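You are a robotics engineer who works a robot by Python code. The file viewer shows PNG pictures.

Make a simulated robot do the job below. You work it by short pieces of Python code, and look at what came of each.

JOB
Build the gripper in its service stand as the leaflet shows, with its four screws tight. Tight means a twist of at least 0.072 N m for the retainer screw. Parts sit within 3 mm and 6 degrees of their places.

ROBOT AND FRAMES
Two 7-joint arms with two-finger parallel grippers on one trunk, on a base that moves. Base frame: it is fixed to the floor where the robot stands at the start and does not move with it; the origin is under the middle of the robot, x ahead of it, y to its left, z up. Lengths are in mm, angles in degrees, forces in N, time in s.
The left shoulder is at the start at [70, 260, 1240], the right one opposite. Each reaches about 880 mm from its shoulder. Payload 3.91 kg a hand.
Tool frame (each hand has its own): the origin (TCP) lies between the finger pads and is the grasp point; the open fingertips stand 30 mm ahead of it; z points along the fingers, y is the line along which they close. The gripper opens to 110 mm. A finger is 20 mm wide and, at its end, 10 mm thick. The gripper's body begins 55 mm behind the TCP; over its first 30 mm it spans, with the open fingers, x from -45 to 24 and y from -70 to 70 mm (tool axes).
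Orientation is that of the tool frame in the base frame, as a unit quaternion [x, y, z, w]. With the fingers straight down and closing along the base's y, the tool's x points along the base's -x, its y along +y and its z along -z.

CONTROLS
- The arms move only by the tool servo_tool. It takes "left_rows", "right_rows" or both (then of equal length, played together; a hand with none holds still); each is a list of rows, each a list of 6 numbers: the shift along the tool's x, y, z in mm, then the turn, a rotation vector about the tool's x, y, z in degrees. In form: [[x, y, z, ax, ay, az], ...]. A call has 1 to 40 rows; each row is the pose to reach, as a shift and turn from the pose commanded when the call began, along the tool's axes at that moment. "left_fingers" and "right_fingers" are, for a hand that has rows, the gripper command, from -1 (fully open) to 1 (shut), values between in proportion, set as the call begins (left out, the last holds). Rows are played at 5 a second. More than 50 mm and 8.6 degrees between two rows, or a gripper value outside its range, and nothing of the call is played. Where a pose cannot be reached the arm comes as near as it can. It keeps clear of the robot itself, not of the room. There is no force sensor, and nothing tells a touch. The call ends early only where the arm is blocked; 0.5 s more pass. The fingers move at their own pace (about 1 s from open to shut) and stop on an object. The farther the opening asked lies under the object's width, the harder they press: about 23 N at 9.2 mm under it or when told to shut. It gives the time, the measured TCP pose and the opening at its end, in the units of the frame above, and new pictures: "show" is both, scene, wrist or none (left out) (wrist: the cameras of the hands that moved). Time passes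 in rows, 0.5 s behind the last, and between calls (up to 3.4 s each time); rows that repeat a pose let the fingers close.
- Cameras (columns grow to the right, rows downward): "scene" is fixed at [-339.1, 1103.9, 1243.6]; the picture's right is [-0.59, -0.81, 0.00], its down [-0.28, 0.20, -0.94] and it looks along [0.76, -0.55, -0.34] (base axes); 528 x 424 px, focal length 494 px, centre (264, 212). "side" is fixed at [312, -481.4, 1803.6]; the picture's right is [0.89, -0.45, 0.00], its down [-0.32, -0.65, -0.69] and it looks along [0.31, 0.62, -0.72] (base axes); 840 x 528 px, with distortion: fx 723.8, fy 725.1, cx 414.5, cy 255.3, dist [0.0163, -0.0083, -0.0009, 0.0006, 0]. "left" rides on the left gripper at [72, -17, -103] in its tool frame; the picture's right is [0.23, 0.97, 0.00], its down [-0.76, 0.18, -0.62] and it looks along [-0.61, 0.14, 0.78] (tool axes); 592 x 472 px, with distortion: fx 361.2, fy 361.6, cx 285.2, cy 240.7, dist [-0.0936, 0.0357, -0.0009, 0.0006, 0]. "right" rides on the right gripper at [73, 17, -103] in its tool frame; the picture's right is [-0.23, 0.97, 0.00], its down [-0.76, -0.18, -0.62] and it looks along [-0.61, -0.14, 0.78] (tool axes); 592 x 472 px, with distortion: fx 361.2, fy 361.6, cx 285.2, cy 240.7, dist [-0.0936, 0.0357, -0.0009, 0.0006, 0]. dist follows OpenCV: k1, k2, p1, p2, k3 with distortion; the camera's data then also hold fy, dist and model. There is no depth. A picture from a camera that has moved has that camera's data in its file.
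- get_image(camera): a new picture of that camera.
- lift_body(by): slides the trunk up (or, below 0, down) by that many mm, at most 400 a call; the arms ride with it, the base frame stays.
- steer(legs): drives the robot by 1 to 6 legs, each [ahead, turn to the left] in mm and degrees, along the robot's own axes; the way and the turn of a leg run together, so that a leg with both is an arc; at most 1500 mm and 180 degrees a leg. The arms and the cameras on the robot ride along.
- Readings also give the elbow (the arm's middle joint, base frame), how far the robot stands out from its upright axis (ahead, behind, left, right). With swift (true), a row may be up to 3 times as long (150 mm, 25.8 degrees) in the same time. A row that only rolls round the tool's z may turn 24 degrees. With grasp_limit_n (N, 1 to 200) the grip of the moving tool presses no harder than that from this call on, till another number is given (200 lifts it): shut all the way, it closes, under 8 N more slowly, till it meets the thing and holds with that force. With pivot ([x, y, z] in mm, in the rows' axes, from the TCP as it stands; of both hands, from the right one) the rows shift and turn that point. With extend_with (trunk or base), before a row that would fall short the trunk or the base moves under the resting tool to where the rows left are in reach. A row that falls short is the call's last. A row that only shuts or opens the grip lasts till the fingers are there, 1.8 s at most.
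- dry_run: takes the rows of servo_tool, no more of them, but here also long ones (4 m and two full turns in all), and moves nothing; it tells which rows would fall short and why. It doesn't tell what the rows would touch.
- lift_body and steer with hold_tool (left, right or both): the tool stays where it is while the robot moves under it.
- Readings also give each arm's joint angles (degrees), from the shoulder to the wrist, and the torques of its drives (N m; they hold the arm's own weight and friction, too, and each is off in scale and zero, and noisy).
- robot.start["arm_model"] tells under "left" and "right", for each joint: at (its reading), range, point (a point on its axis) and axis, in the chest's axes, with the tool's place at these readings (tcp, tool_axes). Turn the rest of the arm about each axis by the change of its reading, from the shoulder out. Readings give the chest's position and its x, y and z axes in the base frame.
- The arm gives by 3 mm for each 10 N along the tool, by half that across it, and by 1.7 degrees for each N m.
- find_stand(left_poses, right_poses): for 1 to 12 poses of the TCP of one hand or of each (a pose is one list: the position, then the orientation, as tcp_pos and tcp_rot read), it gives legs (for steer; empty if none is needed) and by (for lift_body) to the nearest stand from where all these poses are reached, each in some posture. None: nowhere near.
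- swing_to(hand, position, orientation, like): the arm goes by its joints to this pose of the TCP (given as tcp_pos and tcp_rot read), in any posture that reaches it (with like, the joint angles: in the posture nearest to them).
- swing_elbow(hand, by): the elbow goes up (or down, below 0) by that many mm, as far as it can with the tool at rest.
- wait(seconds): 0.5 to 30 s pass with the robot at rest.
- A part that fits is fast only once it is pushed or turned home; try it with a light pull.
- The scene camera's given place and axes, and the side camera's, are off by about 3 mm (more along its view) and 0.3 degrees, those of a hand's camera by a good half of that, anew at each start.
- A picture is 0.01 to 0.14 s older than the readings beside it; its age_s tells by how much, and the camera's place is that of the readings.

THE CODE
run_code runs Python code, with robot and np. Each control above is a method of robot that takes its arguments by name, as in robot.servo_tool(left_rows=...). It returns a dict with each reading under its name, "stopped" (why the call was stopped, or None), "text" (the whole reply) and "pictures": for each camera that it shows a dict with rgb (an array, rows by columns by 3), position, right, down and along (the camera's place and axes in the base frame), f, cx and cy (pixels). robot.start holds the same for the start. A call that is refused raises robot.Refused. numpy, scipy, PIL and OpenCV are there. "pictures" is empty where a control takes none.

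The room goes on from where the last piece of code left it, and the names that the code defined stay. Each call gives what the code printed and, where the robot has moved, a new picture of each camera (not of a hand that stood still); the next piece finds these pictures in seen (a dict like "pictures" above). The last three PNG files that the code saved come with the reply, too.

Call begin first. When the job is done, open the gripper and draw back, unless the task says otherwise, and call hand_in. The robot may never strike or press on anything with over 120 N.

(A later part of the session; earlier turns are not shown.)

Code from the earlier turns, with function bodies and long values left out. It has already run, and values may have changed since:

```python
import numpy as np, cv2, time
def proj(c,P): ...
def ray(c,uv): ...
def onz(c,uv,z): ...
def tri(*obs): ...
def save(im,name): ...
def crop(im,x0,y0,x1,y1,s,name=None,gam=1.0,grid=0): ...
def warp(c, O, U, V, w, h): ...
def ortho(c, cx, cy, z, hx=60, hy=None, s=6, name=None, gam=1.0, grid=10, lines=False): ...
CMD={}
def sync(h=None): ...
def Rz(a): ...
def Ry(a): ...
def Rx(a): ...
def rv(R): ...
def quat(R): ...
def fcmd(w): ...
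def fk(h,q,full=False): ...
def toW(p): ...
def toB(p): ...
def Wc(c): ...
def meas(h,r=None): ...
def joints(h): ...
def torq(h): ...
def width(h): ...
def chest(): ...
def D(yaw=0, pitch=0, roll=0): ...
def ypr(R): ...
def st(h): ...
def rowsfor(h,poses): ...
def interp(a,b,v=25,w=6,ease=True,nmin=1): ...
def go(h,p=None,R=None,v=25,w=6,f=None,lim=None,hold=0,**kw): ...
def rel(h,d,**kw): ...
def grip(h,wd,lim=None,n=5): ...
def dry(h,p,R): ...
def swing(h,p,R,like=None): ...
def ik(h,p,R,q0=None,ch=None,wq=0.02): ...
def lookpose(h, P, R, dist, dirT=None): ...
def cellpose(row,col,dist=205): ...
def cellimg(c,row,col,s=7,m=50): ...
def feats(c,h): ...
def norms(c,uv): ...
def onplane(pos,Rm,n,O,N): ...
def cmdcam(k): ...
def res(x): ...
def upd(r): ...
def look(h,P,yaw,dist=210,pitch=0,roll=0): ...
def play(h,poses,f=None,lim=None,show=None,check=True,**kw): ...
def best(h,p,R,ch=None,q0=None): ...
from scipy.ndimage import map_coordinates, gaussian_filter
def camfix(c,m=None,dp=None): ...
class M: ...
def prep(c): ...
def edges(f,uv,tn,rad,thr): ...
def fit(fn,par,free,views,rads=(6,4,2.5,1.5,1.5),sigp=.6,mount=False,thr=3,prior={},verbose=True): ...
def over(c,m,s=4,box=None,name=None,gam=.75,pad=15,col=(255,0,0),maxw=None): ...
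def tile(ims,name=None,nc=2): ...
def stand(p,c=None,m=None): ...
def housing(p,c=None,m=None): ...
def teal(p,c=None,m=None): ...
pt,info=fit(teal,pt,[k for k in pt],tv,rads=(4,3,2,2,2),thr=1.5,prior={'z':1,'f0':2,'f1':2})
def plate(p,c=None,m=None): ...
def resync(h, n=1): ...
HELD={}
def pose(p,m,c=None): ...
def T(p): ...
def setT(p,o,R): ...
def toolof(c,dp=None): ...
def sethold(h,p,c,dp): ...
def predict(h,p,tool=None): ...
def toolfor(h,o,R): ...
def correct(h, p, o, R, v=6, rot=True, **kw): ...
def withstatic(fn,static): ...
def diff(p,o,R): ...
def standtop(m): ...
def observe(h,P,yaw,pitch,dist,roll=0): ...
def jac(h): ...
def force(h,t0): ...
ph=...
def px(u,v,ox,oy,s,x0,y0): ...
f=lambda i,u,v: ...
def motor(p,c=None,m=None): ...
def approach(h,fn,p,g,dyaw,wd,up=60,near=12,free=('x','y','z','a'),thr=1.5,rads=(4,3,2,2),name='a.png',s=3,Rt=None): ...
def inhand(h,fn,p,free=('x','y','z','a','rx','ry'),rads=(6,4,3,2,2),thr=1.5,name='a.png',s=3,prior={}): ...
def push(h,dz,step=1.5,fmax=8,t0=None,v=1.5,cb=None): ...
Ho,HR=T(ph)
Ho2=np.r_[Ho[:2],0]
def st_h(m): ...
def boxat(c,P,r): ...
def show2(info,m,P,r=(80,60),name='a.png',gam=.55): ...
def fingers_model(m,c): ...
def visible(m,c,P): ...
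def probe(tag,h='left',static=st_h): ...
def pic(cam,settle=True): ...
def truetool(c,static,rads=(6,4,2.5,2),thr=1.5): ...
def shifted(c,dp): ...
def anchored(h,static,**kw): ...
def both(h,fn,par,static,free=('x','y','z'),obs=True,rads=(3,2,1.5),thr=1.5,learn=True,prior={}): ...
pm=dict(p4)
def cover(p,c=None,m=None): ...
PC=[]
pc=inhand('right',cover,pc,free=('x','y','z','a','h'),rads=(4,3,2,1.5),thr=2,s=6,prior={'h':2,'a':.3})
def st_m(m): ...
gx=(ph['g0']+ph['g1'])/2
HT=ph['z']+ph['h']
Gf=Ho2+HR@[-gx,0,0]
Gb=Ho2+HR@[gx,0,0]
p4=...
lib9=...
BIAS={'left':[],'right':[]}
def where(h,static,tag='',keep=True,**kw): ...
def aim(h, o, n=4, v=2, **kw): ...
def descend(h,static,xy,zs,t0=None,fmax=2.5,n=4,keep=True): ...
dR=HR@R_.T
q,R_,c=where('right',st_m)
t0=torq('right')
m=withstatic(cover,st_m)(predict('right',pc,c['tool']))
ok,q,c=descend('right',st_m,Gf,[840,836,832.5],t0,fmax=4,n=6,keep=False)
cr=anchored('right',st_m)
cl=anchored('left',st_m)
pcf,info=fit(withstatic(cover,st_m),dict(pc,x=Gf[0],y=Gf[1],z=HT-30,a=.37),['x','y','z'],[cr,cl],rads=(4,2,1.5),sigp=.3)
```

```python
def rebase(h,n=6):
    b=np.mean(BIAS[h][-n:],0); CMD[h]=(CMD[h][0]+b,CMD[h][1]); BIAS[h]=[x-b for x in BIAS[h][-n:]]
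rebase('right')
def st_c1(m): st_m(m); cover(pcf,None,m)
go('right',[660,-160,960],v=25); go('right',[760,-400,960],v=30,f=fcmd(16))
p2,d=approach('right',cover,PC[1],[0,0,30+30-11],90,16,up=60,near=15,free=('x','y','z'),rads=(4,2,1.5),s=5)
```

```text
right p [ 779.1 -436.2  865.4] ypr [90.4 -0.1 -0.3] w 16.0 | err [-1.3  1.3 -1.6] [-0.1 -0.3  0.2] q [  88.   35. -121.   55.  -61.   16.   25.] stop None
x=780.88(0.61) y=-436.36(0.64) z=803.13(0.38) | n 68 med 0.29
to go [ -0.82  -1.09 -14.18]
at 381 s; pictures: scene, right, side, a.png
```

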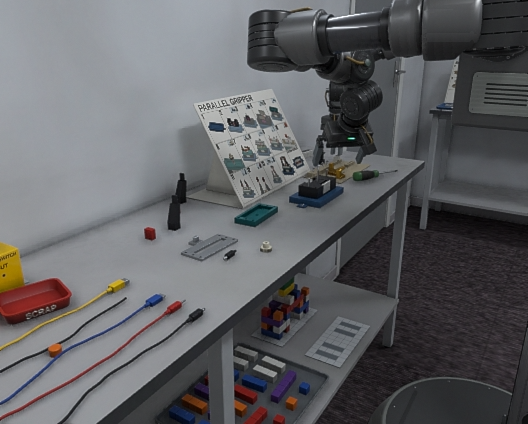

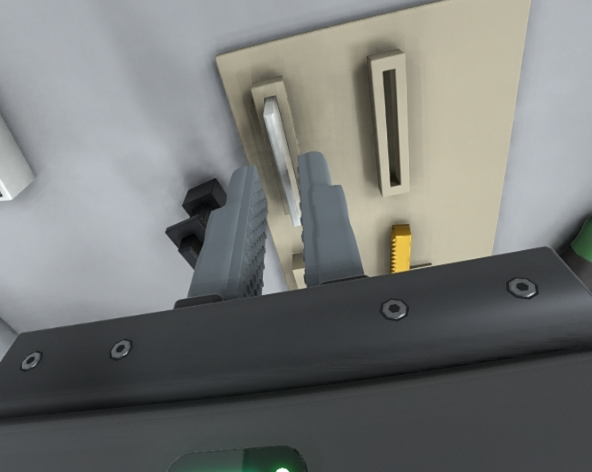

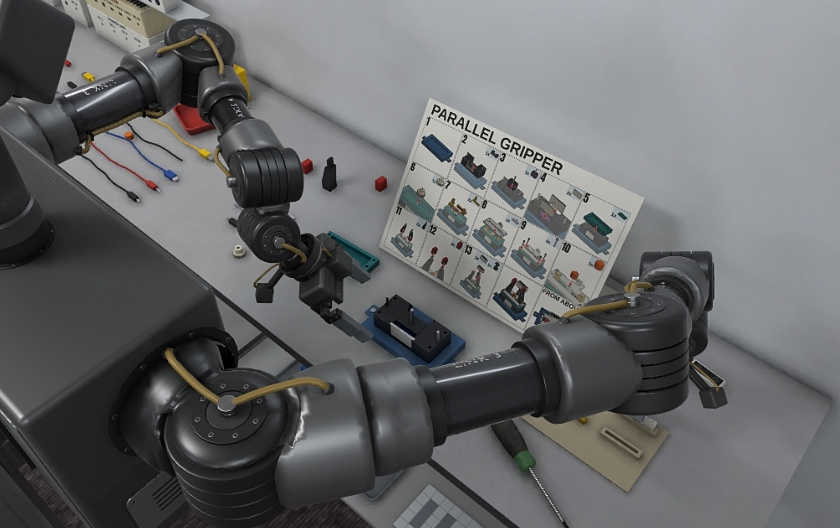

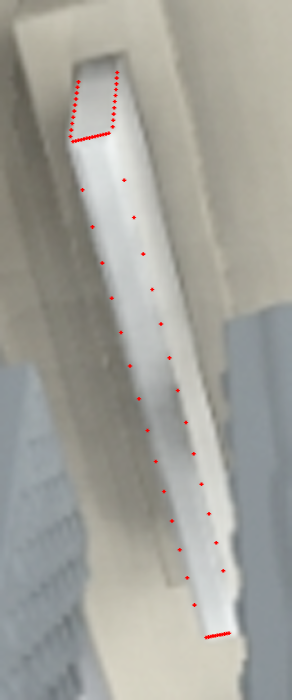

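```python
rel('right',d,v=5); grip('right',0); st('right')
rel('right',[0,0,20],v=4); rel('right',[0,0,90],v=15)
HELD['right']=(np.array([0.3,0,48.]),HELD['right'][1])
tp,tR=toolfor('right',[700,-250,915],HR); go('right',tp,tR,v=30)
tp,tR=toolfor('right',Gb+[0,0,895],HR); go('right',tp,tR,v=25)
tp,tR=toolfor('right',Gb+[0,0,HT+6],HR); go('right',tp,tR,v=10); st('right')
observe('left',Gb+[0,0,852],-50,36,245)
p4,info=both('right',cover,pc,st_c1,free=('x','y','z'),rads=(6,4,2,1.5),thr=2)
p4,info=both('right',cover,pc,st_c1,free=('x','y','z','a','rx','ry'),rads=(3,2,1.5),thr=2,prior={'a':.4,'rx':1,'ry':.5}); diff(p4,Gb+[0,0,HT+6],HR)
tile([over(c,info['m'],700/(2*r),box=boxat(c,Gb+[0,dy,860],r),gam=.5) for c,r,dy in zip(info['cams'],(50,60),(-20,0))],'a.png');
```

```text
right p [ 780.2 -438.8  850.8] ypr [90.4  0.3  0. ] w 2.9 | err [ 0.7 -0.2 -2. ] [0.3 0.  0.2] q [  86.   34. -122.   53.  -60.   17.   24.] stop None
right p [697.5 -64.6 900.3] ypr [90.3 -0.1 -0.1] w 2.9 | err [-0.6 -1.2 -1. ] [ 0.3  0.  -0. ] q [  89.    6. -112.   82.  -68.    2.   77.] stop None
left p [638.6  -4.8 948.3] ypr [-50.1  35.8   0.2] w 109.8 | err [-0.2  0.4  0.5] [ 0.2 -0.   0. ] q [  83.   17. -104.  115.  -50.  -37.  125.] stop None
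x=697.49(0.13) y=-63.96(0.14) z=853.76(0.24) | n 699 med 0.43
held [-0.05  0.7  47.15]
x=697.37(0.19) y=-63.83(0.22) z=854.11(0.29) a=0.45(0.31) rx=0.10(0.51) ry=0.04(0.40) | n 709 med 0.44
held [-0.35  0.69 46.79]
  off by [-0.85  0.19  0.78] rot [-0.1   0.06  0.09]
at 397 s; pictures: scene, right, left, side, a.png
```

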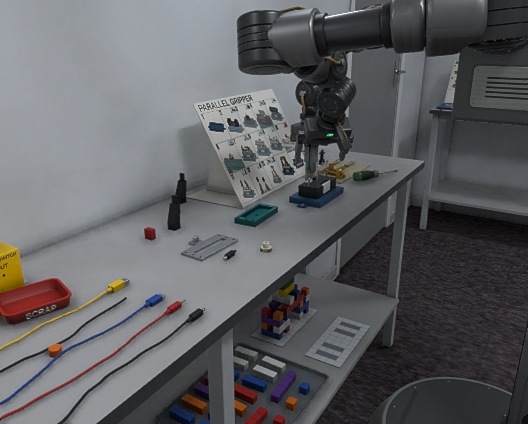

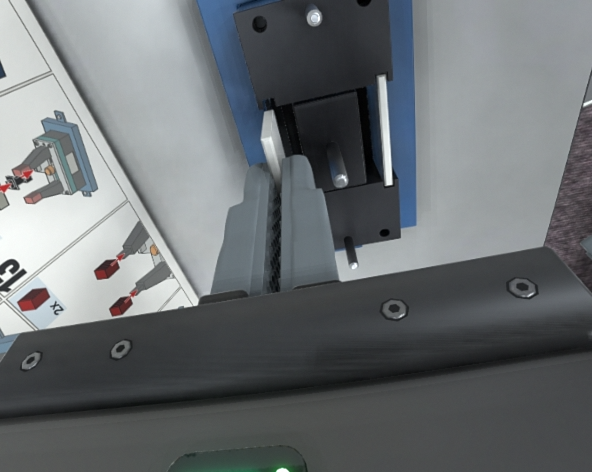

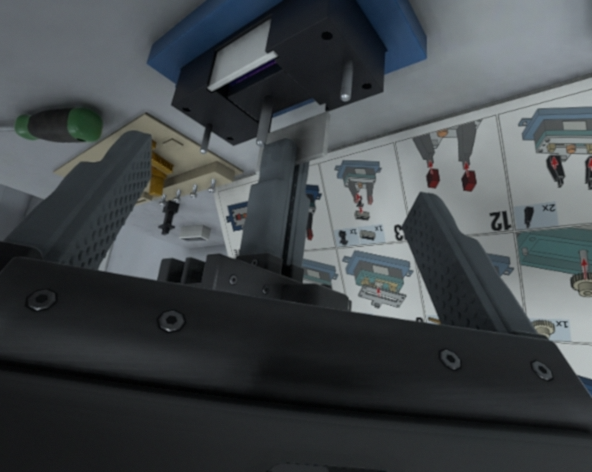

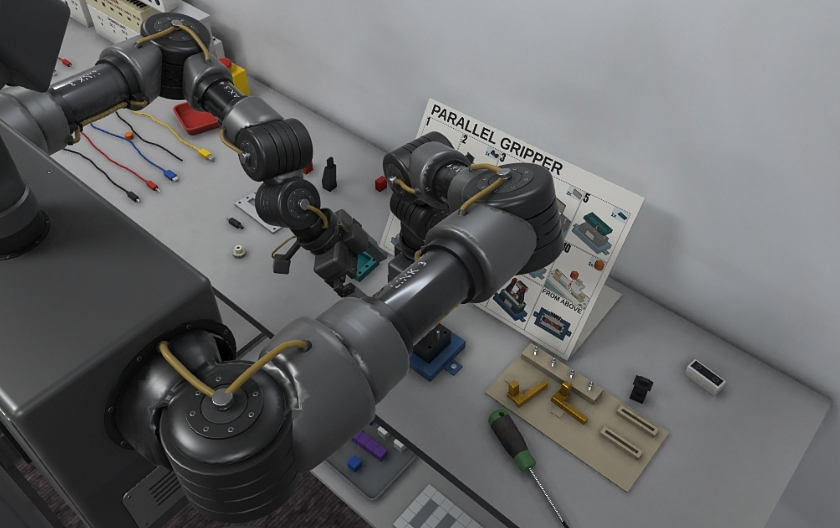

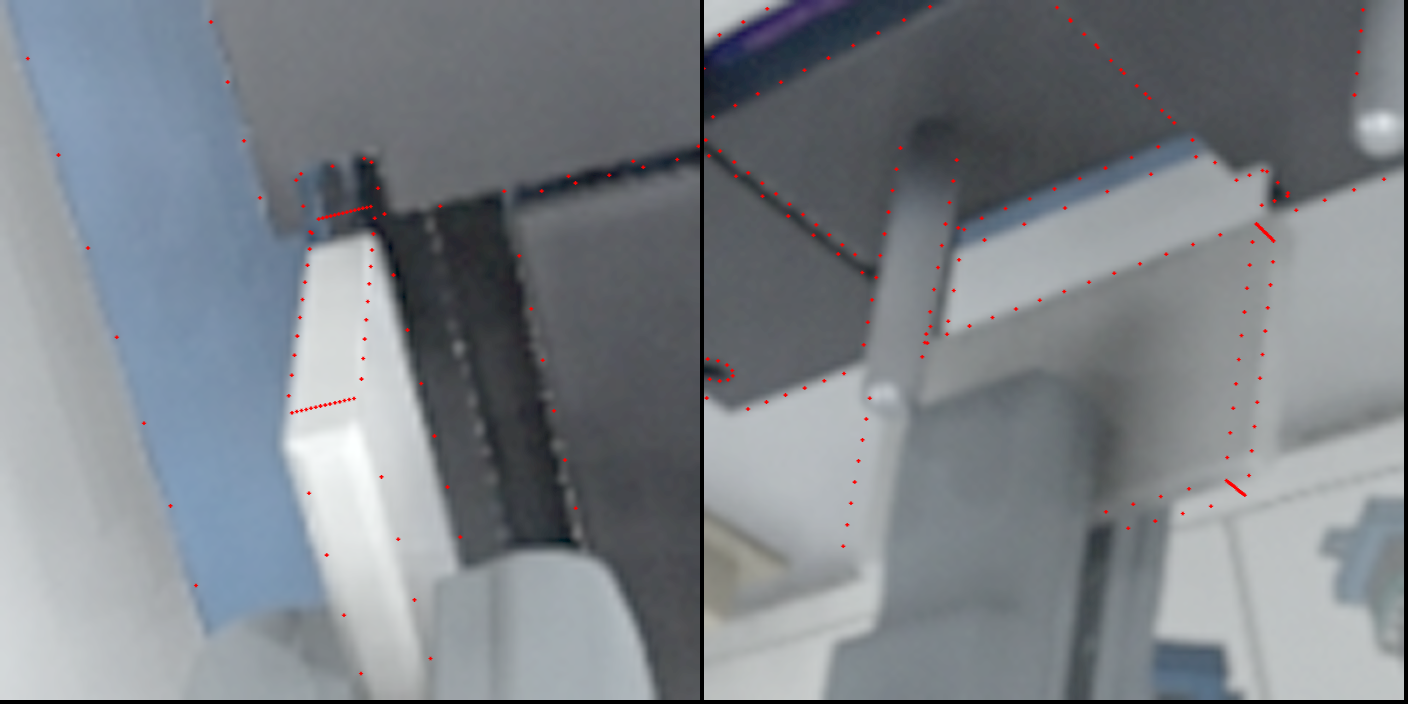

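```python
lib10=r'''
def coarse(fn,par,views,static=None,rng=(3,3,3),step=.5,cap=20):
    g=np.stack(np.meshgrid(*[np.arange(-r,r+1e-6,step) for r in rng],indexing='ij'),-1).reshape(-1,3); sc=np.zeros(len(g))
    for v in views:
        f=prep(v); c=camfix(v); m=fn(par); P,Tn=m.pts(c['position'])
        if static: static(m)
        uv,ok=visible(m,c,P); tn=proj(c,P+Tn*.3)-uv; ln=np.linalg.norm(tn,axis=1); ok&=ln>.08
        if not ok.any(): continue
        P,uv,tn=P[ok],uv[ok],tn[ok]/ln[ok,None]; nn=np.c_[-tn[:,1],tn[:,0]]
        J=np.stack([proj(c,P+e)-uv for e in np.eye(3)],-1); Q=uv[None]+np.einsum('pij,gj->gpi',J,g)
        d=0
        for k in range(3):
            a=Q+nn*.75;b=Q-nn*.75
            d=d+(map_coordinates(f[...,k],[a[...,1],a[...,0]],order=1,mode='nearest')-map_coordinates(f[...,k],[b[...,1],b[...,0]],order=1,mode='nearest'))**2
        sc+=np.tanh(np.sqrt(d/3)/cap).sum(1)
    b=g[sc.argmax()]; print('  coarse',b)
    return dict(par,x=par['x']+b[0],y=par['y']+b[1],z=par['z']+b[2])
def both(h,fn,par,static,free=('x','y','z'),obs=True,rads=(2,1.5,1.5),thr=1.5,learn=True,prior={},rng=None):
    cs=[anchored(h,static)]
    if obs:
        o='right' if h=='left' else 'left'; c=anchored(o,static); c['hands'][h]=cs[0]['hands'][h]; cs.append(c)
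    F=withstatic(fn,static); p0=predict(h,par,cs[0]['tool'])
    if rng is not None: p0=coarse(fn,p0,cs,static,rng)
    p,info=fit(F,p0,list(free),cs,rads=rads,thr=thr,sigp=.3,prior=prior)
    if learn: sethold(h,p,cs[0],info['dp'][0])
    info['bias']=cs[0]['tool'][0]+info['dp'][0]-CMD[h][0]; info['m']=F(p); info['raw']=cs
    return p,info
def view2(info,Ps,rs,name='a.png',gam=.55):
    if np.ndim(Ps)==1: Ps=[Ps,Ps]
    tile([over(c,info['m'],330/r,box=boxat(c,P,r),gam=gam) for c,r,P in zip(info['cams'],rs,Ps)],name)
'''
open('lib10.py','w').write(lib10); exec(lib10)
p4,info=both('right',cover,pc,st_c1,free=('x','y','z','a','rx','ry'),thr=2,prior={'a':.4,'rx':1,'ry':.5},rng=(3,3,3)); diff(p4,Gb+[0,0,HT+6],HR)
view2(info,[Gb+[0,-20,860],Gb+[0,0,860]],(50,60))
```

```text
coarse [ 0.5  2.  -1.5]
x=698.12(0.16) y=-61.86(0.14) z=853.07(0.20) a=0.42(0.26) rx=0.33(0.25) ry=-0.02(0.35) | n 734 med 0.40
held [-2.32 -0.05 47.84]
  off by [-0.1   2.16 -0.26] rot [ 0.13 -0.    0.05]
at 398 s; pictures: scene, side, a.png
```

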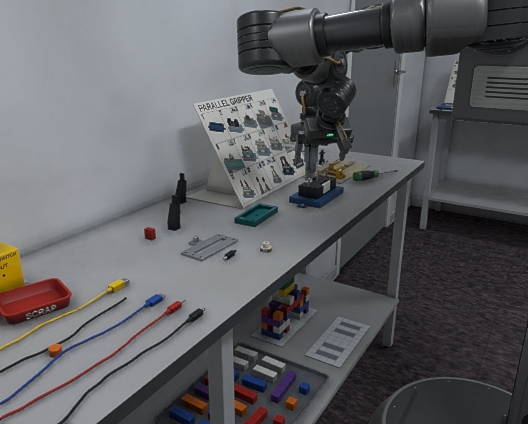

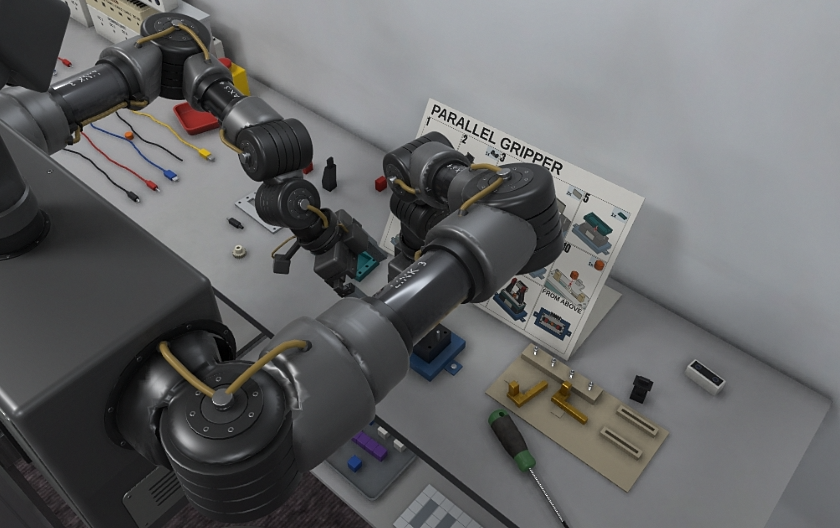

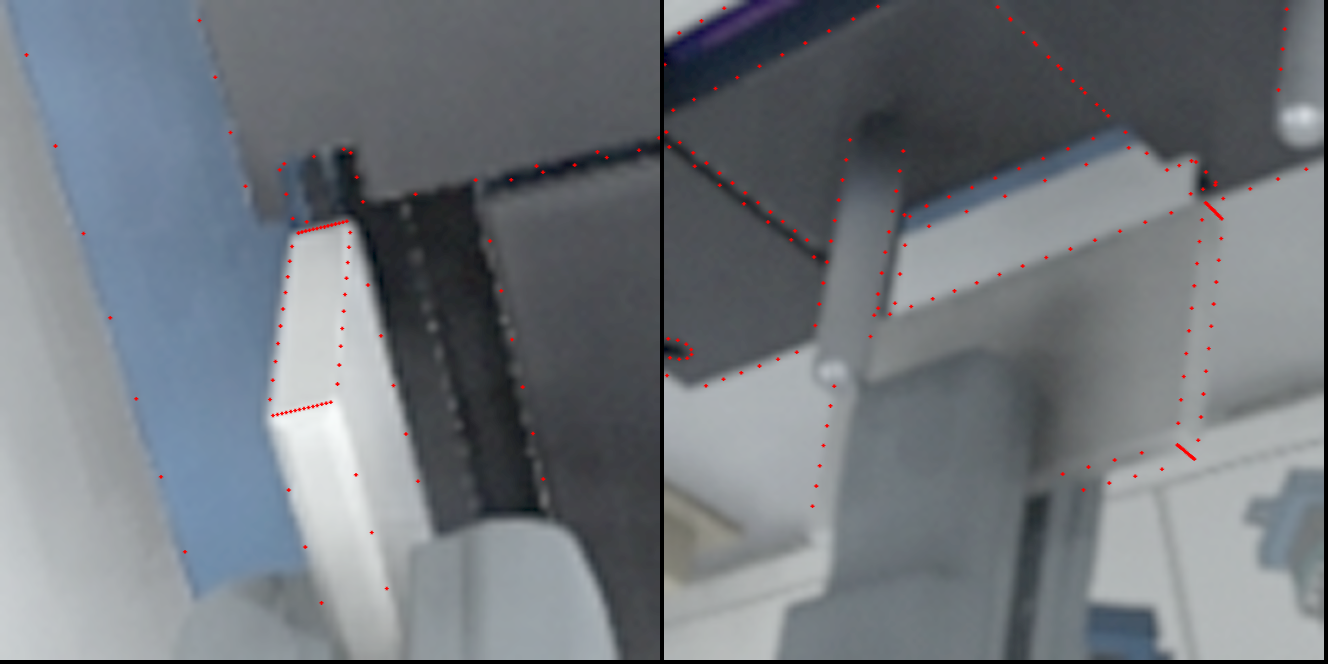

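```python
BIAS['right']=[info['bias']]
descend('right',st_c1,Gb,[HT+5,HT+3.5,HT+2]); t0=torq('right')
ok,q,c=descend('right',st_c1,Gb,[HT+.7,HT-.7,HT-2,HT-3.5],t0,fmax=3,n=5)
p4,info=both('right',cover,pc,st_c1,thr=2,learn=False); diff(p4,Gb+[0,0,HT-3.5],HR)
view2(info,[Gb+[0,-20,853],Gb+[0,0,853]],(50,60))
```

```text
z 852.3 err [0.53 0.14 0.1 ] F [0. 0. 0.]
  z 850.8 err [0.1  0.37 0.7 ] F [0. 0. 0.]
  z 849.3 err [0.24 0.45 0.02] F [0. 0. 0.]
  z 848.0 err [0.41 0.48 0.19] F [-0.7 -1.   2.2]
  z 846.6 err [0.72 0.01 0.58] F [-1.4  0.2  2. ]
  z 845.3 err [ 0.37 -0.12 -0.24] F [-1.3 -0.   5.7]
x=698.59(0.10) y=-64.23(0.10) z=845.64(0.20) | n 705 med 0.40
  off by [ 0.37 -0.2   1.81] rot [ 0.08 -0.03  0.09]
at 406 s; pictures: scene, right, side, a.png
```

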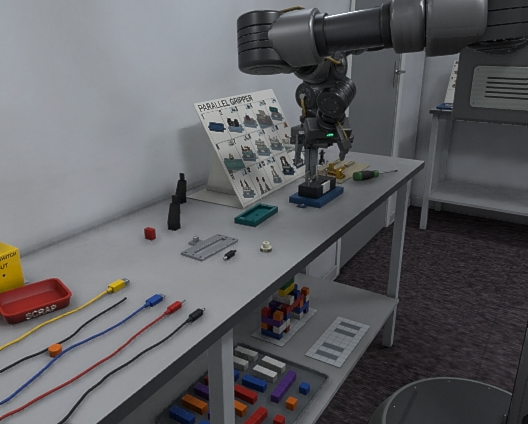

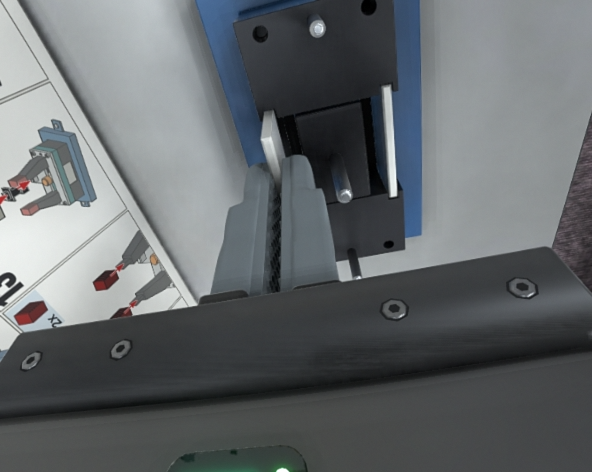

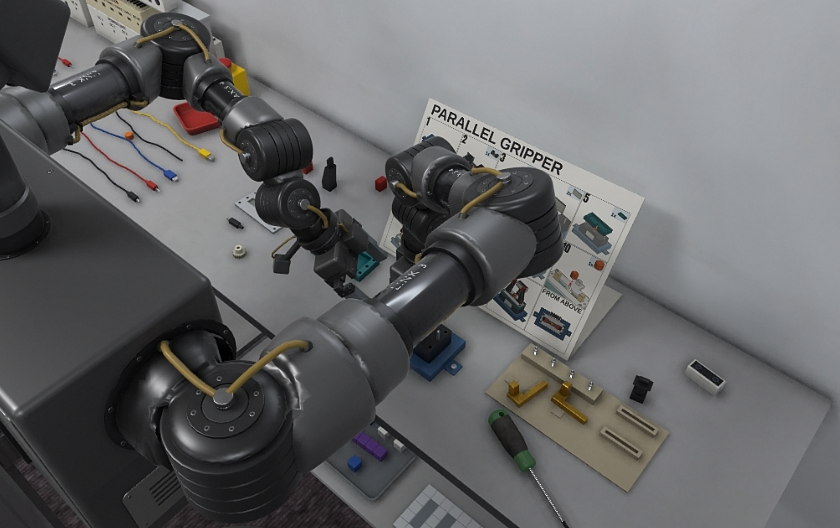

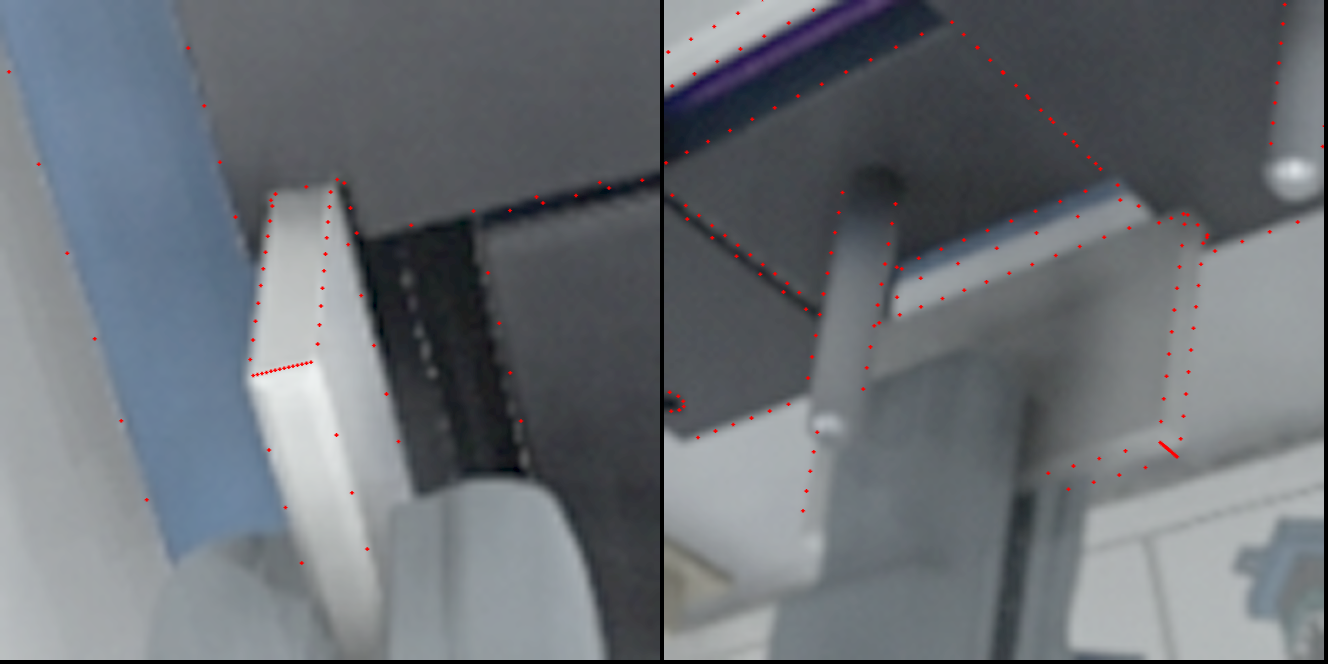

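```python
def descend(h,static,xy,zs,t0=None,fmax=9,n=4,keep=True,lag=1.3):
    for z in zs:
        o=np.r_[xy[:2],z]; aim(h,o,n); F=force(h,t0) if t0 is not None else np.zeros(3)
        q,R,c=where(h,static,keep=keep); print('  z %.1f err'%z,(q-o).round(2),'F',F.round(1))
        if F[2]>fmax or q[2]-z>lag: 
            if keep: BIAS[h].pop()
            return False,q,c
    return True,q,c
ok,q,c=descend('right',st_c1,Gb+[-.4,0,0],[843.5,841,838,835,832.5],t0,n=5,keep=False)
if ok:
    grip('right',8.5); rel('right',[0,0,45],v=8)
cr=anchored('right',st_c1); cl=anchored('left',st_c1)
pcb,info=fit(withstatic(cover,st_c1),dict(pc,x=Gb[0],y=Gb[1],z=HT-30,a=.37),['x','y','z'],[cr,cl],rads=(4,2,1.5),sigp=.3); info['m']=withstatic(cover,st_c1)(pcb)
view2(info,[Ho2+[0,0,847],Ho2+[0,0,847]],(90,90))
```

```text
z 843.5 err [-0.15  0.34  0.52] F [-0.5 -1.1  1.1]
  z 841.0 err [ 0.17  0.22 -0.52] F [ 0.  -1.2  1.1]
  z 838.0 err [-0.06  0.4  -0.12] F [ 0.5 -1.6  0.8]
  z 835.0 err [-0.2   0.63  0.67] F [ 0.4 -1.8  2.4]
  z 832.5 err [-0.08 -0.48  0.54] F [ 0.3 -0.9  1.2]
x=698.27(0.16) y=-64.71(0.32) z=816.51(0.29) | n 649 med 0.36
at 417 s; pictures: scene, right, side, a.png
```

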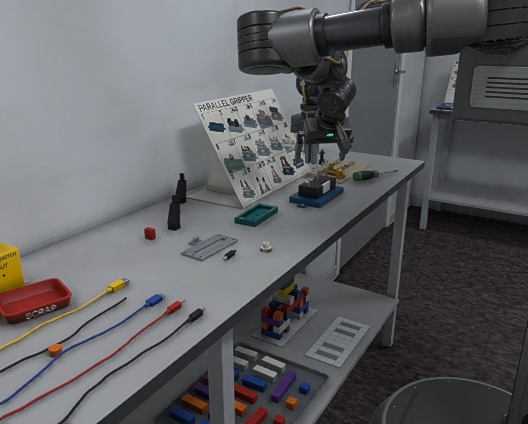

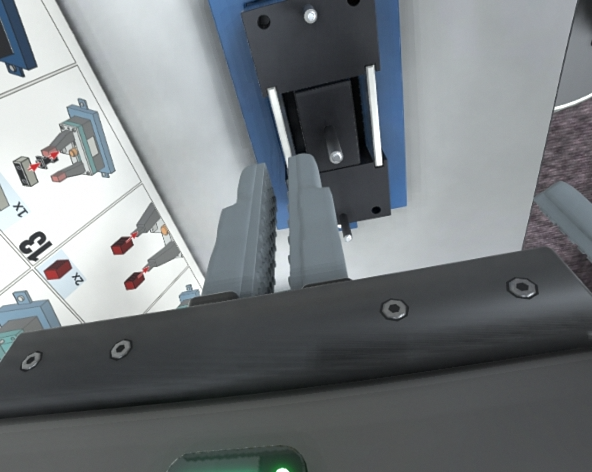

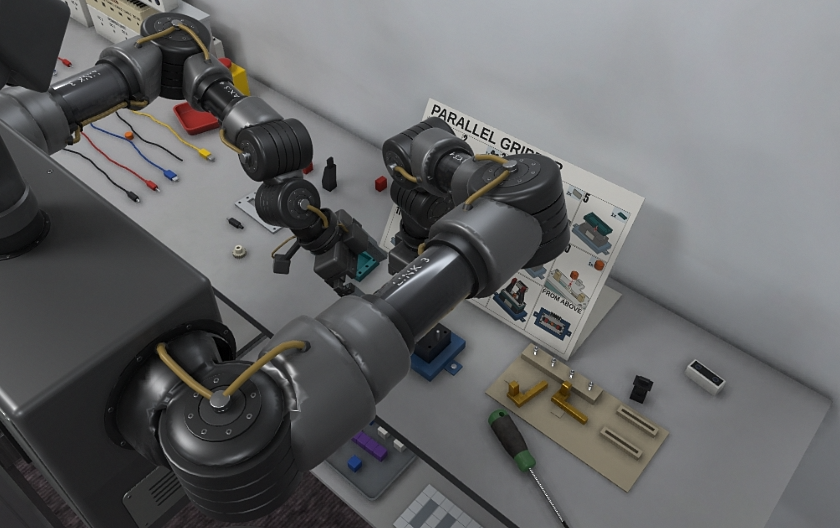

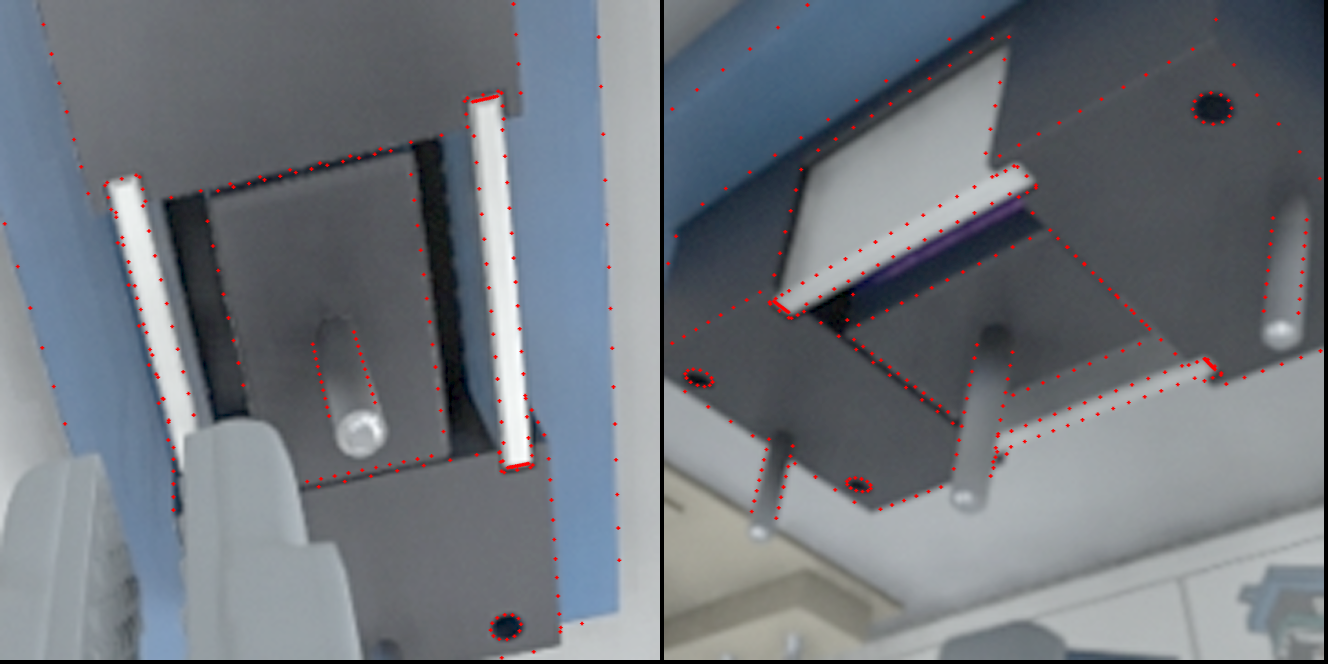

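```python
rebase('right')
go('left',[660,150,980],D(-90,0))
go('right',[680,-80,970],f=-1)
vs=[look('right',Ho2+[0,0,850],y,d,p_) for y,d,p_ in[(180,215,10),(135,215,0),(90,225,0),(50,215,20)]]
def F_h(p,c=None):
    m=M(); standtop(m); housing(p,None,m); motor(dict(pm,x=p['mx_'],y=p['my_'],sr=p['msr']),None,m)
    for q in(pcf,pcb): m.at([q['x'],q['y'],q['z']],q['a']); m.solid(-1.9,1.9,-27,27,0,30)
    for s in(1,-1): pose(p,m); m.circ(0,s*p['sy'],p['pr'],p['h']+p['ph'],12)
    m.at([p['mx_'],p['my_'],0]); m.circ(0,0,p['msr'],p['mzt'],12)
    return m
p_,info=fit(F_h,dict(ph,mx_=pm['x'],my_=pm['y'],msr=3,mzt=877.5,ph=20.5),['x','y','a','h','pr','sy','sx','ph','mx_','my_','msr','mzt'],vs,rads=(4,3,2,1.5),sigp=1)
tile([over(c,F_h(p_),2.6,gam=.6) for c in info['cams']],'b.png')
go('right',[620,-260,980],D(60,30))
pt.update(hx=29,hy=62,h=14.8,sx=20.05,sy=56.05,ix=22,iy=49.9,z=800)
p2,d=approach('left',teal,pt,[0,0,33],-90,76,near=18)
```

```text
x=673.78(0.07) y=-63.22(0.09) a=0.45(0.04) h=38.12(0.15) pr=2.37(0.05) sy=56.27(0.06) sx=20.09(0.08) ph=21.85(0.23) mx_=673.61(0.09) my_=-62.88(0.11) msr=2.90(0.07) mzt=879.17(0.26) | n 1651 med 0.30
left p [734.4 160.5 850.3] ypr [-86.4   0.    0.2] w 75.6 | err [ 1.1  0.1 -0.7] [-0.  -0.2 -0.1] q [  87.   12. -121.   74.  -59.    5.   68.] stop None
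x=733.13(0.60) y=161.15(0.60) z=800.24(0.33) a=3.68(0.06) | n 241 med 0.16
to go [ -0.83  -0.44 -17.05]
at 438 s; pictures: scene, right, left, side, b.png, a.png
```

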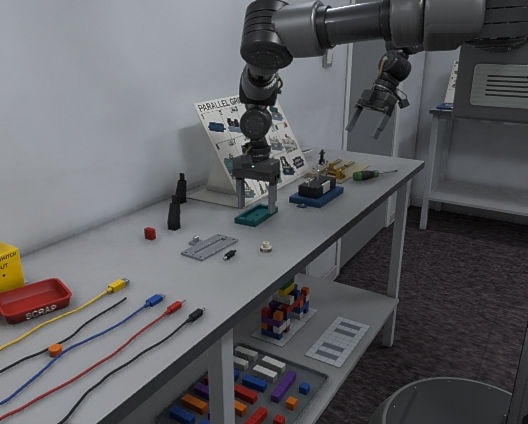

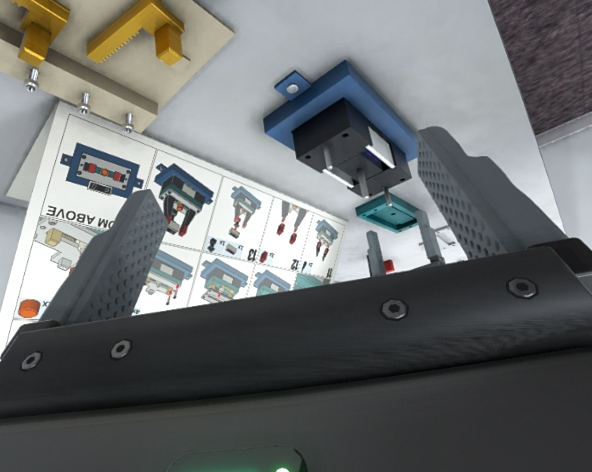

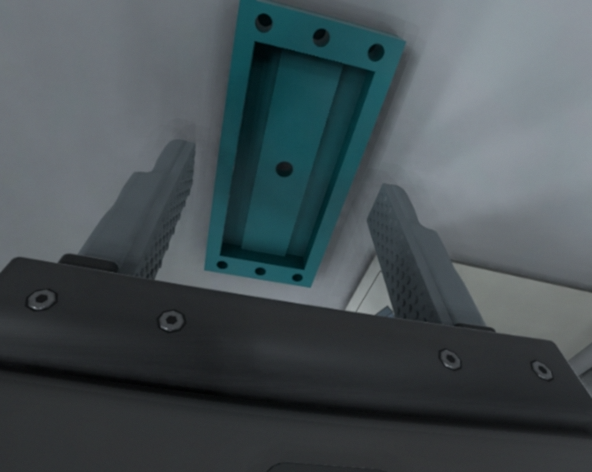

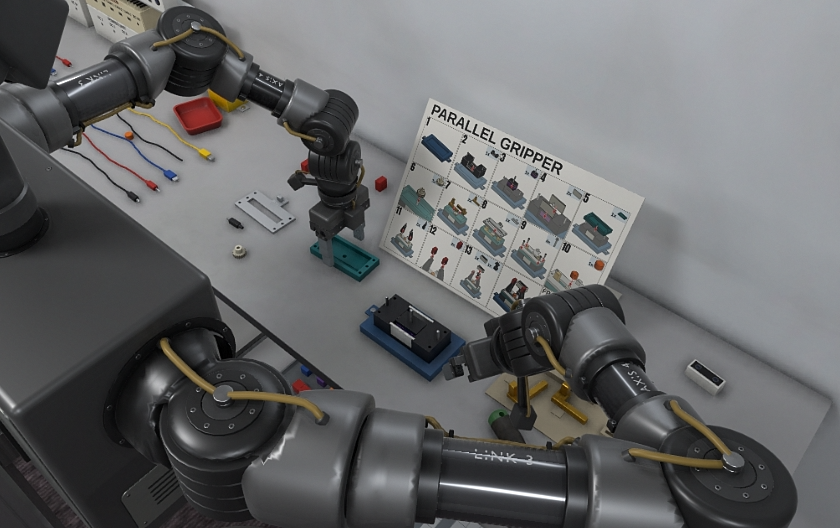

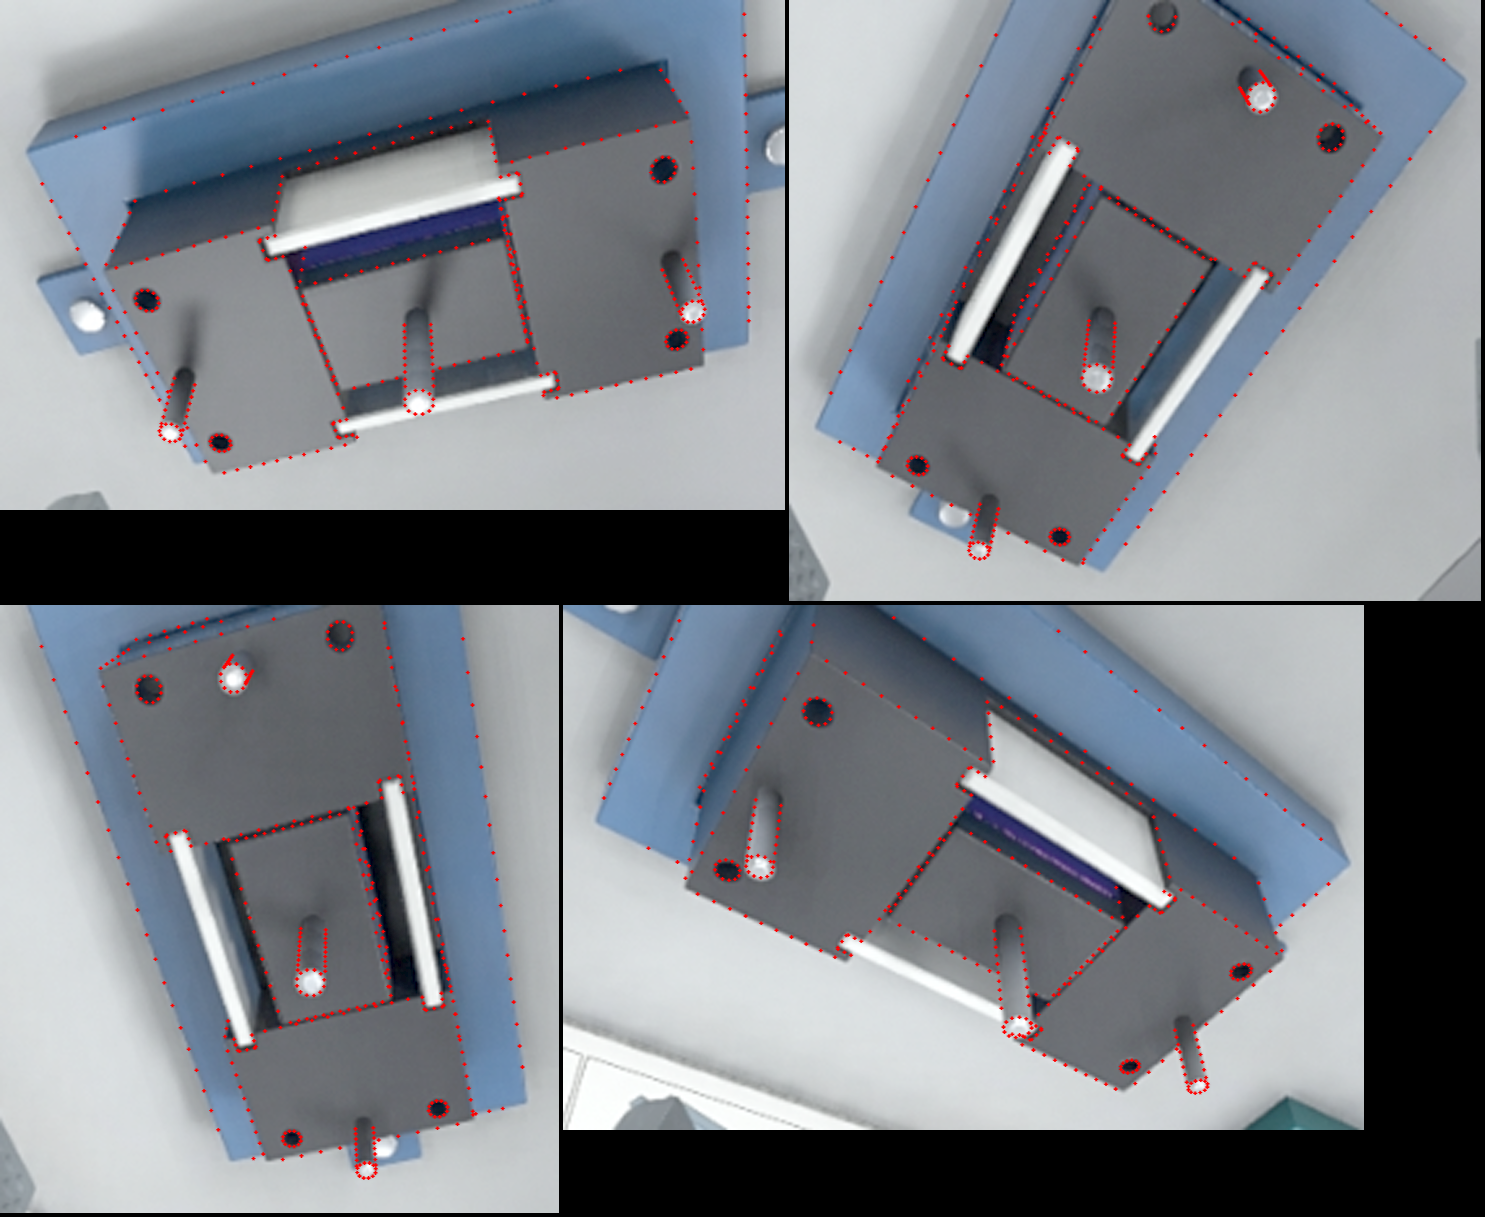

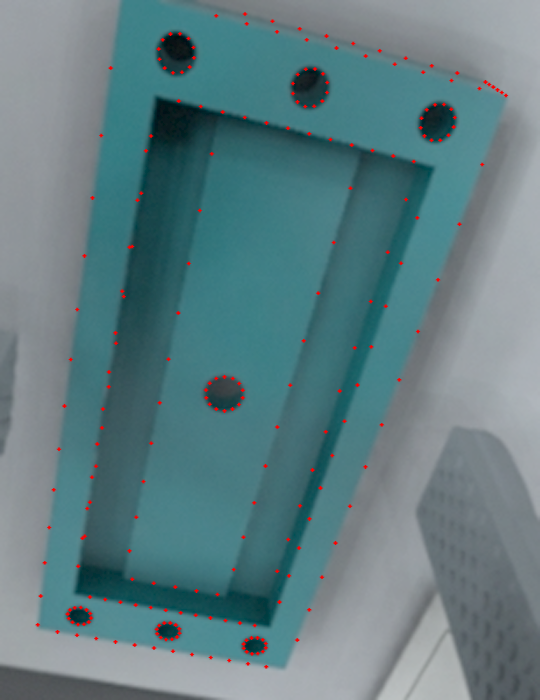

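```python
ph.update(x=p_['x'],y=p_['y'],a=p_['a'],h=38.1,ph=20.5,sy=56.2,pr=2.35); pm.update(x=p_['mx_'],y=p_['my_'],sr=2.95,sh=31,a=.4)
Ho,HR=T(ph); Ho2=np.r_[Ho[:2],0]; HT=ph['z']+ph['h']
def standsolid(m):
    m2=M(); standtop(m2); m.S+=m2.S
for q,s in((pcf,-1),(pcb,1)): o=Ho2+HR@[s*gx,0,0]; q.update(x=o[0],y=o[1],a=ph['a'],z=816.7)
def st_a(m): standsolid(m); housing(ph,None,m); motor(pm,None,m); cover(pcf,None,m); cover(pcb,None,m)
rel('left',d,v=6); grip('left',0); rel('left',[0,0,100],v=15); st('left')
pt2=inhand('left',teal,dict(p2,z=p2['z']+100),name='b.png',rads=(6,4,3,2,2))
tp,tR=toolfor('left',Ho2+[0,0,900],HR); go('left',tp,tR,v=20)
tp,tR=toolfor('left',Ho2+[0,0,885],HR); go('left',tp,tR,v=8); st('left')
observe('right',Ho2+[0,-25,862],55,45,235)
p4,info=both('left',teal,pt,st_a,free=('x','y','z','a','rx','ry'),rng=(3,3,3)); diff(p4,Ho2+[0,0,885],HR)
view2(info,[Ho2+[0,20,885],Ho2+[0,-10,872]],(130,100))
```

```text
left p [734.3 160.7 934.1] ypr [-86.4  -0.    0. ] w 57.5 | err [1.9 0.7 0.1] [-0.   0.  -0.1] q [  94.   15. -116.   82.  -66.    8.   71.] stop None
x=733.91(0.10) y=159.13(0.08) z=901.29(0.22) a=3.62(0.08) rx=0.01(0.20) ry=0.96(0.53) | n 178 med 0.21
held [-0.42 -0.04 32.96]
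left p [672.9 -61.4 917.9] ypr [-89.2  -0.1   0.8] w 57.5 | err [-0.4  1.5 -0.1] [-0.1  0.3  0.3] q [  89.  -14. -110.   68.  -71.    6.   83.] stop None
right p [ 615.9 -154.2  939.5] ypr [55.  45.   0.1] w 109.7 | err [-2.4  1.6  0.1] [0.  0.1 0.1] q [  70.   53. -100.  127.  -25.  -30.   82.] stop None
  coarse [0. 0. 1.]
x=674.86(0.18) y=-62.38(0.14) z=882.23(0.13) a=0.94(0.08) rx=0.14(0.11) ry=-0.70(0.19) | n 684 med 0.30
held [-0.27  0.04 32.46]
  off by [ 1.07  0.84 -2.77] rot [-0.04 -0.68  0.5 ]
at 450 s; pictures: scene, right, left, side, b.png, a.png
```

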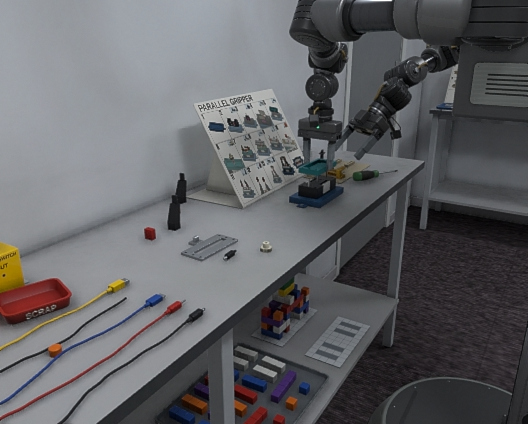

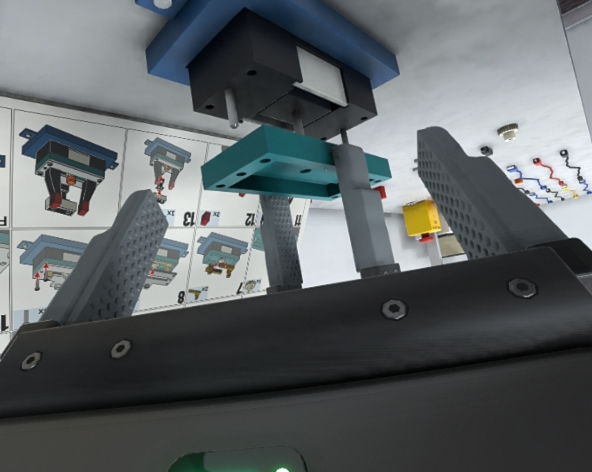

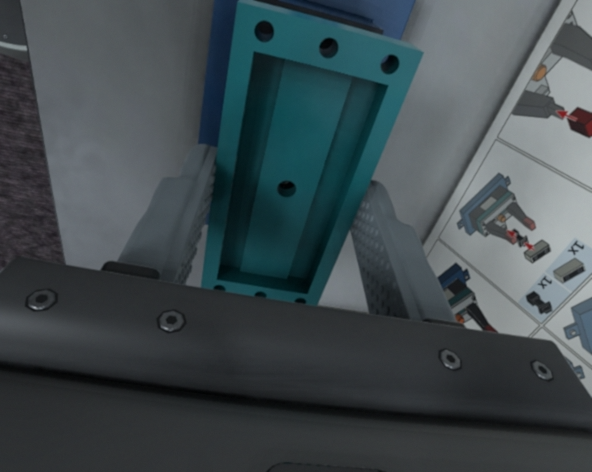

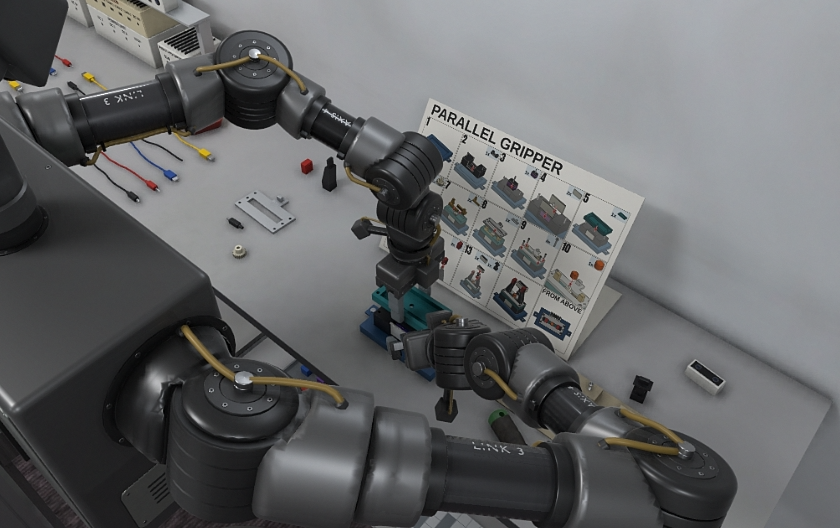

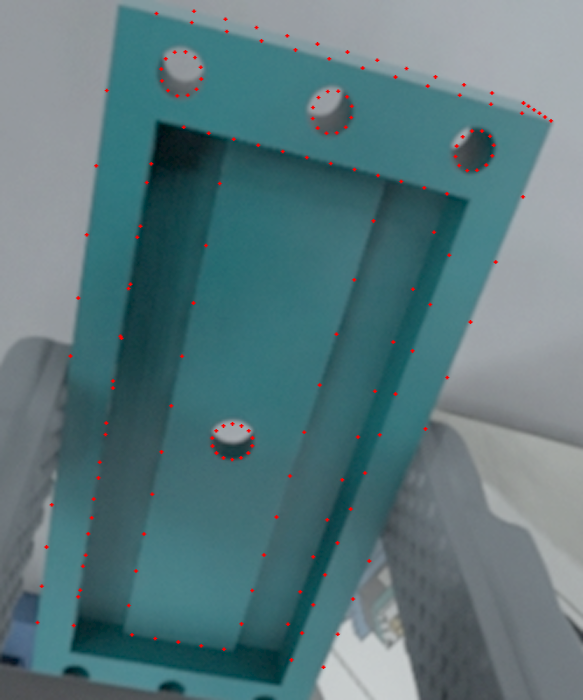

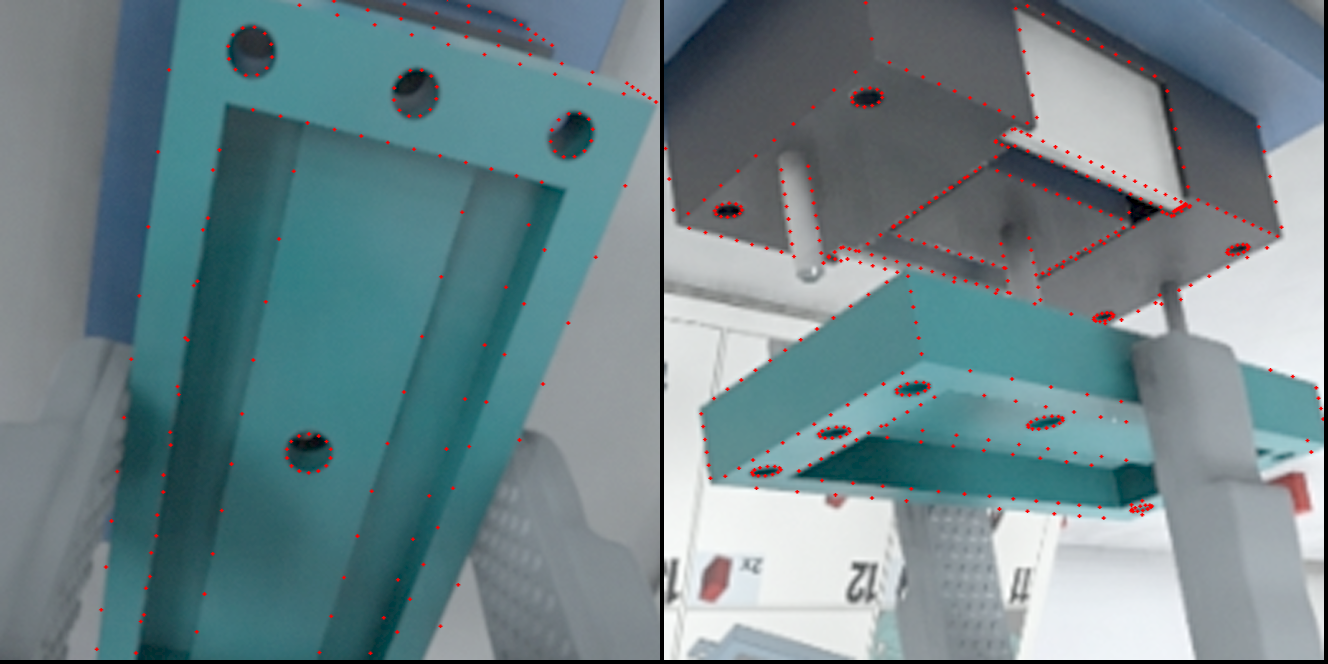

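```python
def st_as(m): st_a(m); standtop(m)
def joint(h,fn,par,static,free=('x','y','z'),rads=(4,3,2,1.5),thr=1.5,prior={},rng=None,p0=None,learn=False):
    o='right' if h=='left' else 'left'
    c1=pic(h); p0=p0 or predict(h,par,c1['tool'])
    def st2(m):
        static(m); m2=fn(p0); m.S+=m2.S
    c2=anchored(o,st2); c2['hands'][h]=c1['hands'][h]
    if rng is not None:
        p1=coarse(fn,p0,[c2],static,rng); c1=shifted(c1,T(p1)[0]-T(p0)[0]); p0=p1
    F=withstatic(fn,static)
    p,info=fit(F,p0,list(free),[c1,c2],rads=rads,thr=thr,sigp=1.2,prior=prior)
    if learn: sethold(h,p,c1,info['dp'][0])
    info['bias']=T(p)[0]-CMD[h][1]@HELD[h][0]-CMD[h][0]; info['m']=F(p); info['raw']=[c1,c2]
    return p,info
p4,info=joint('left',teal,pt,st_a,free=('x','y','z','a','rx','ry')); diff(p4,Ho2+[0,0,885],HR); print(info['dp'],info['bias'])
p5,info5=fit(withstatic(teal,st_a),p4,['x','y','z','a','rx','ry'],[info['raw'][1]],rads=(3,2,1.5),sigp=1); diff(p5,Ho2+[0,0,885],HR)
view2(info,[Ho2+[0,20,885],Ho2+[0,-10,872]],(130,100))
```

```text
x=675.69(0.24) y=-61.31(0.16) z=881.88(0.15) a=0.91(0.08) rx=0.21(0.11) ry=-0.83(0.20) | n 685 med 0.29
  off by [ 1.91  1.9  -3.12] rot [ 0.03 -0.81  0.46]
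[[ 1.17946253  0.15744171 -1.74193803]
 [ 0.45663146  0.639928   -0.35635396]] [ 1.83290421  1.75624484 -3.6220939 ]
x=674.07(0.55) y=-63.40(0.64) z=882.81(0.33) a=0.93(0.20) rx=0.12(0.12) ry=-0.73(0.20) | n 488 med 0.20
  off by [ 0.29 -0.18 -2.19] rot [-0.07 -0.71  0.49]
at 451 s; pictures: scene, side, a.png
```

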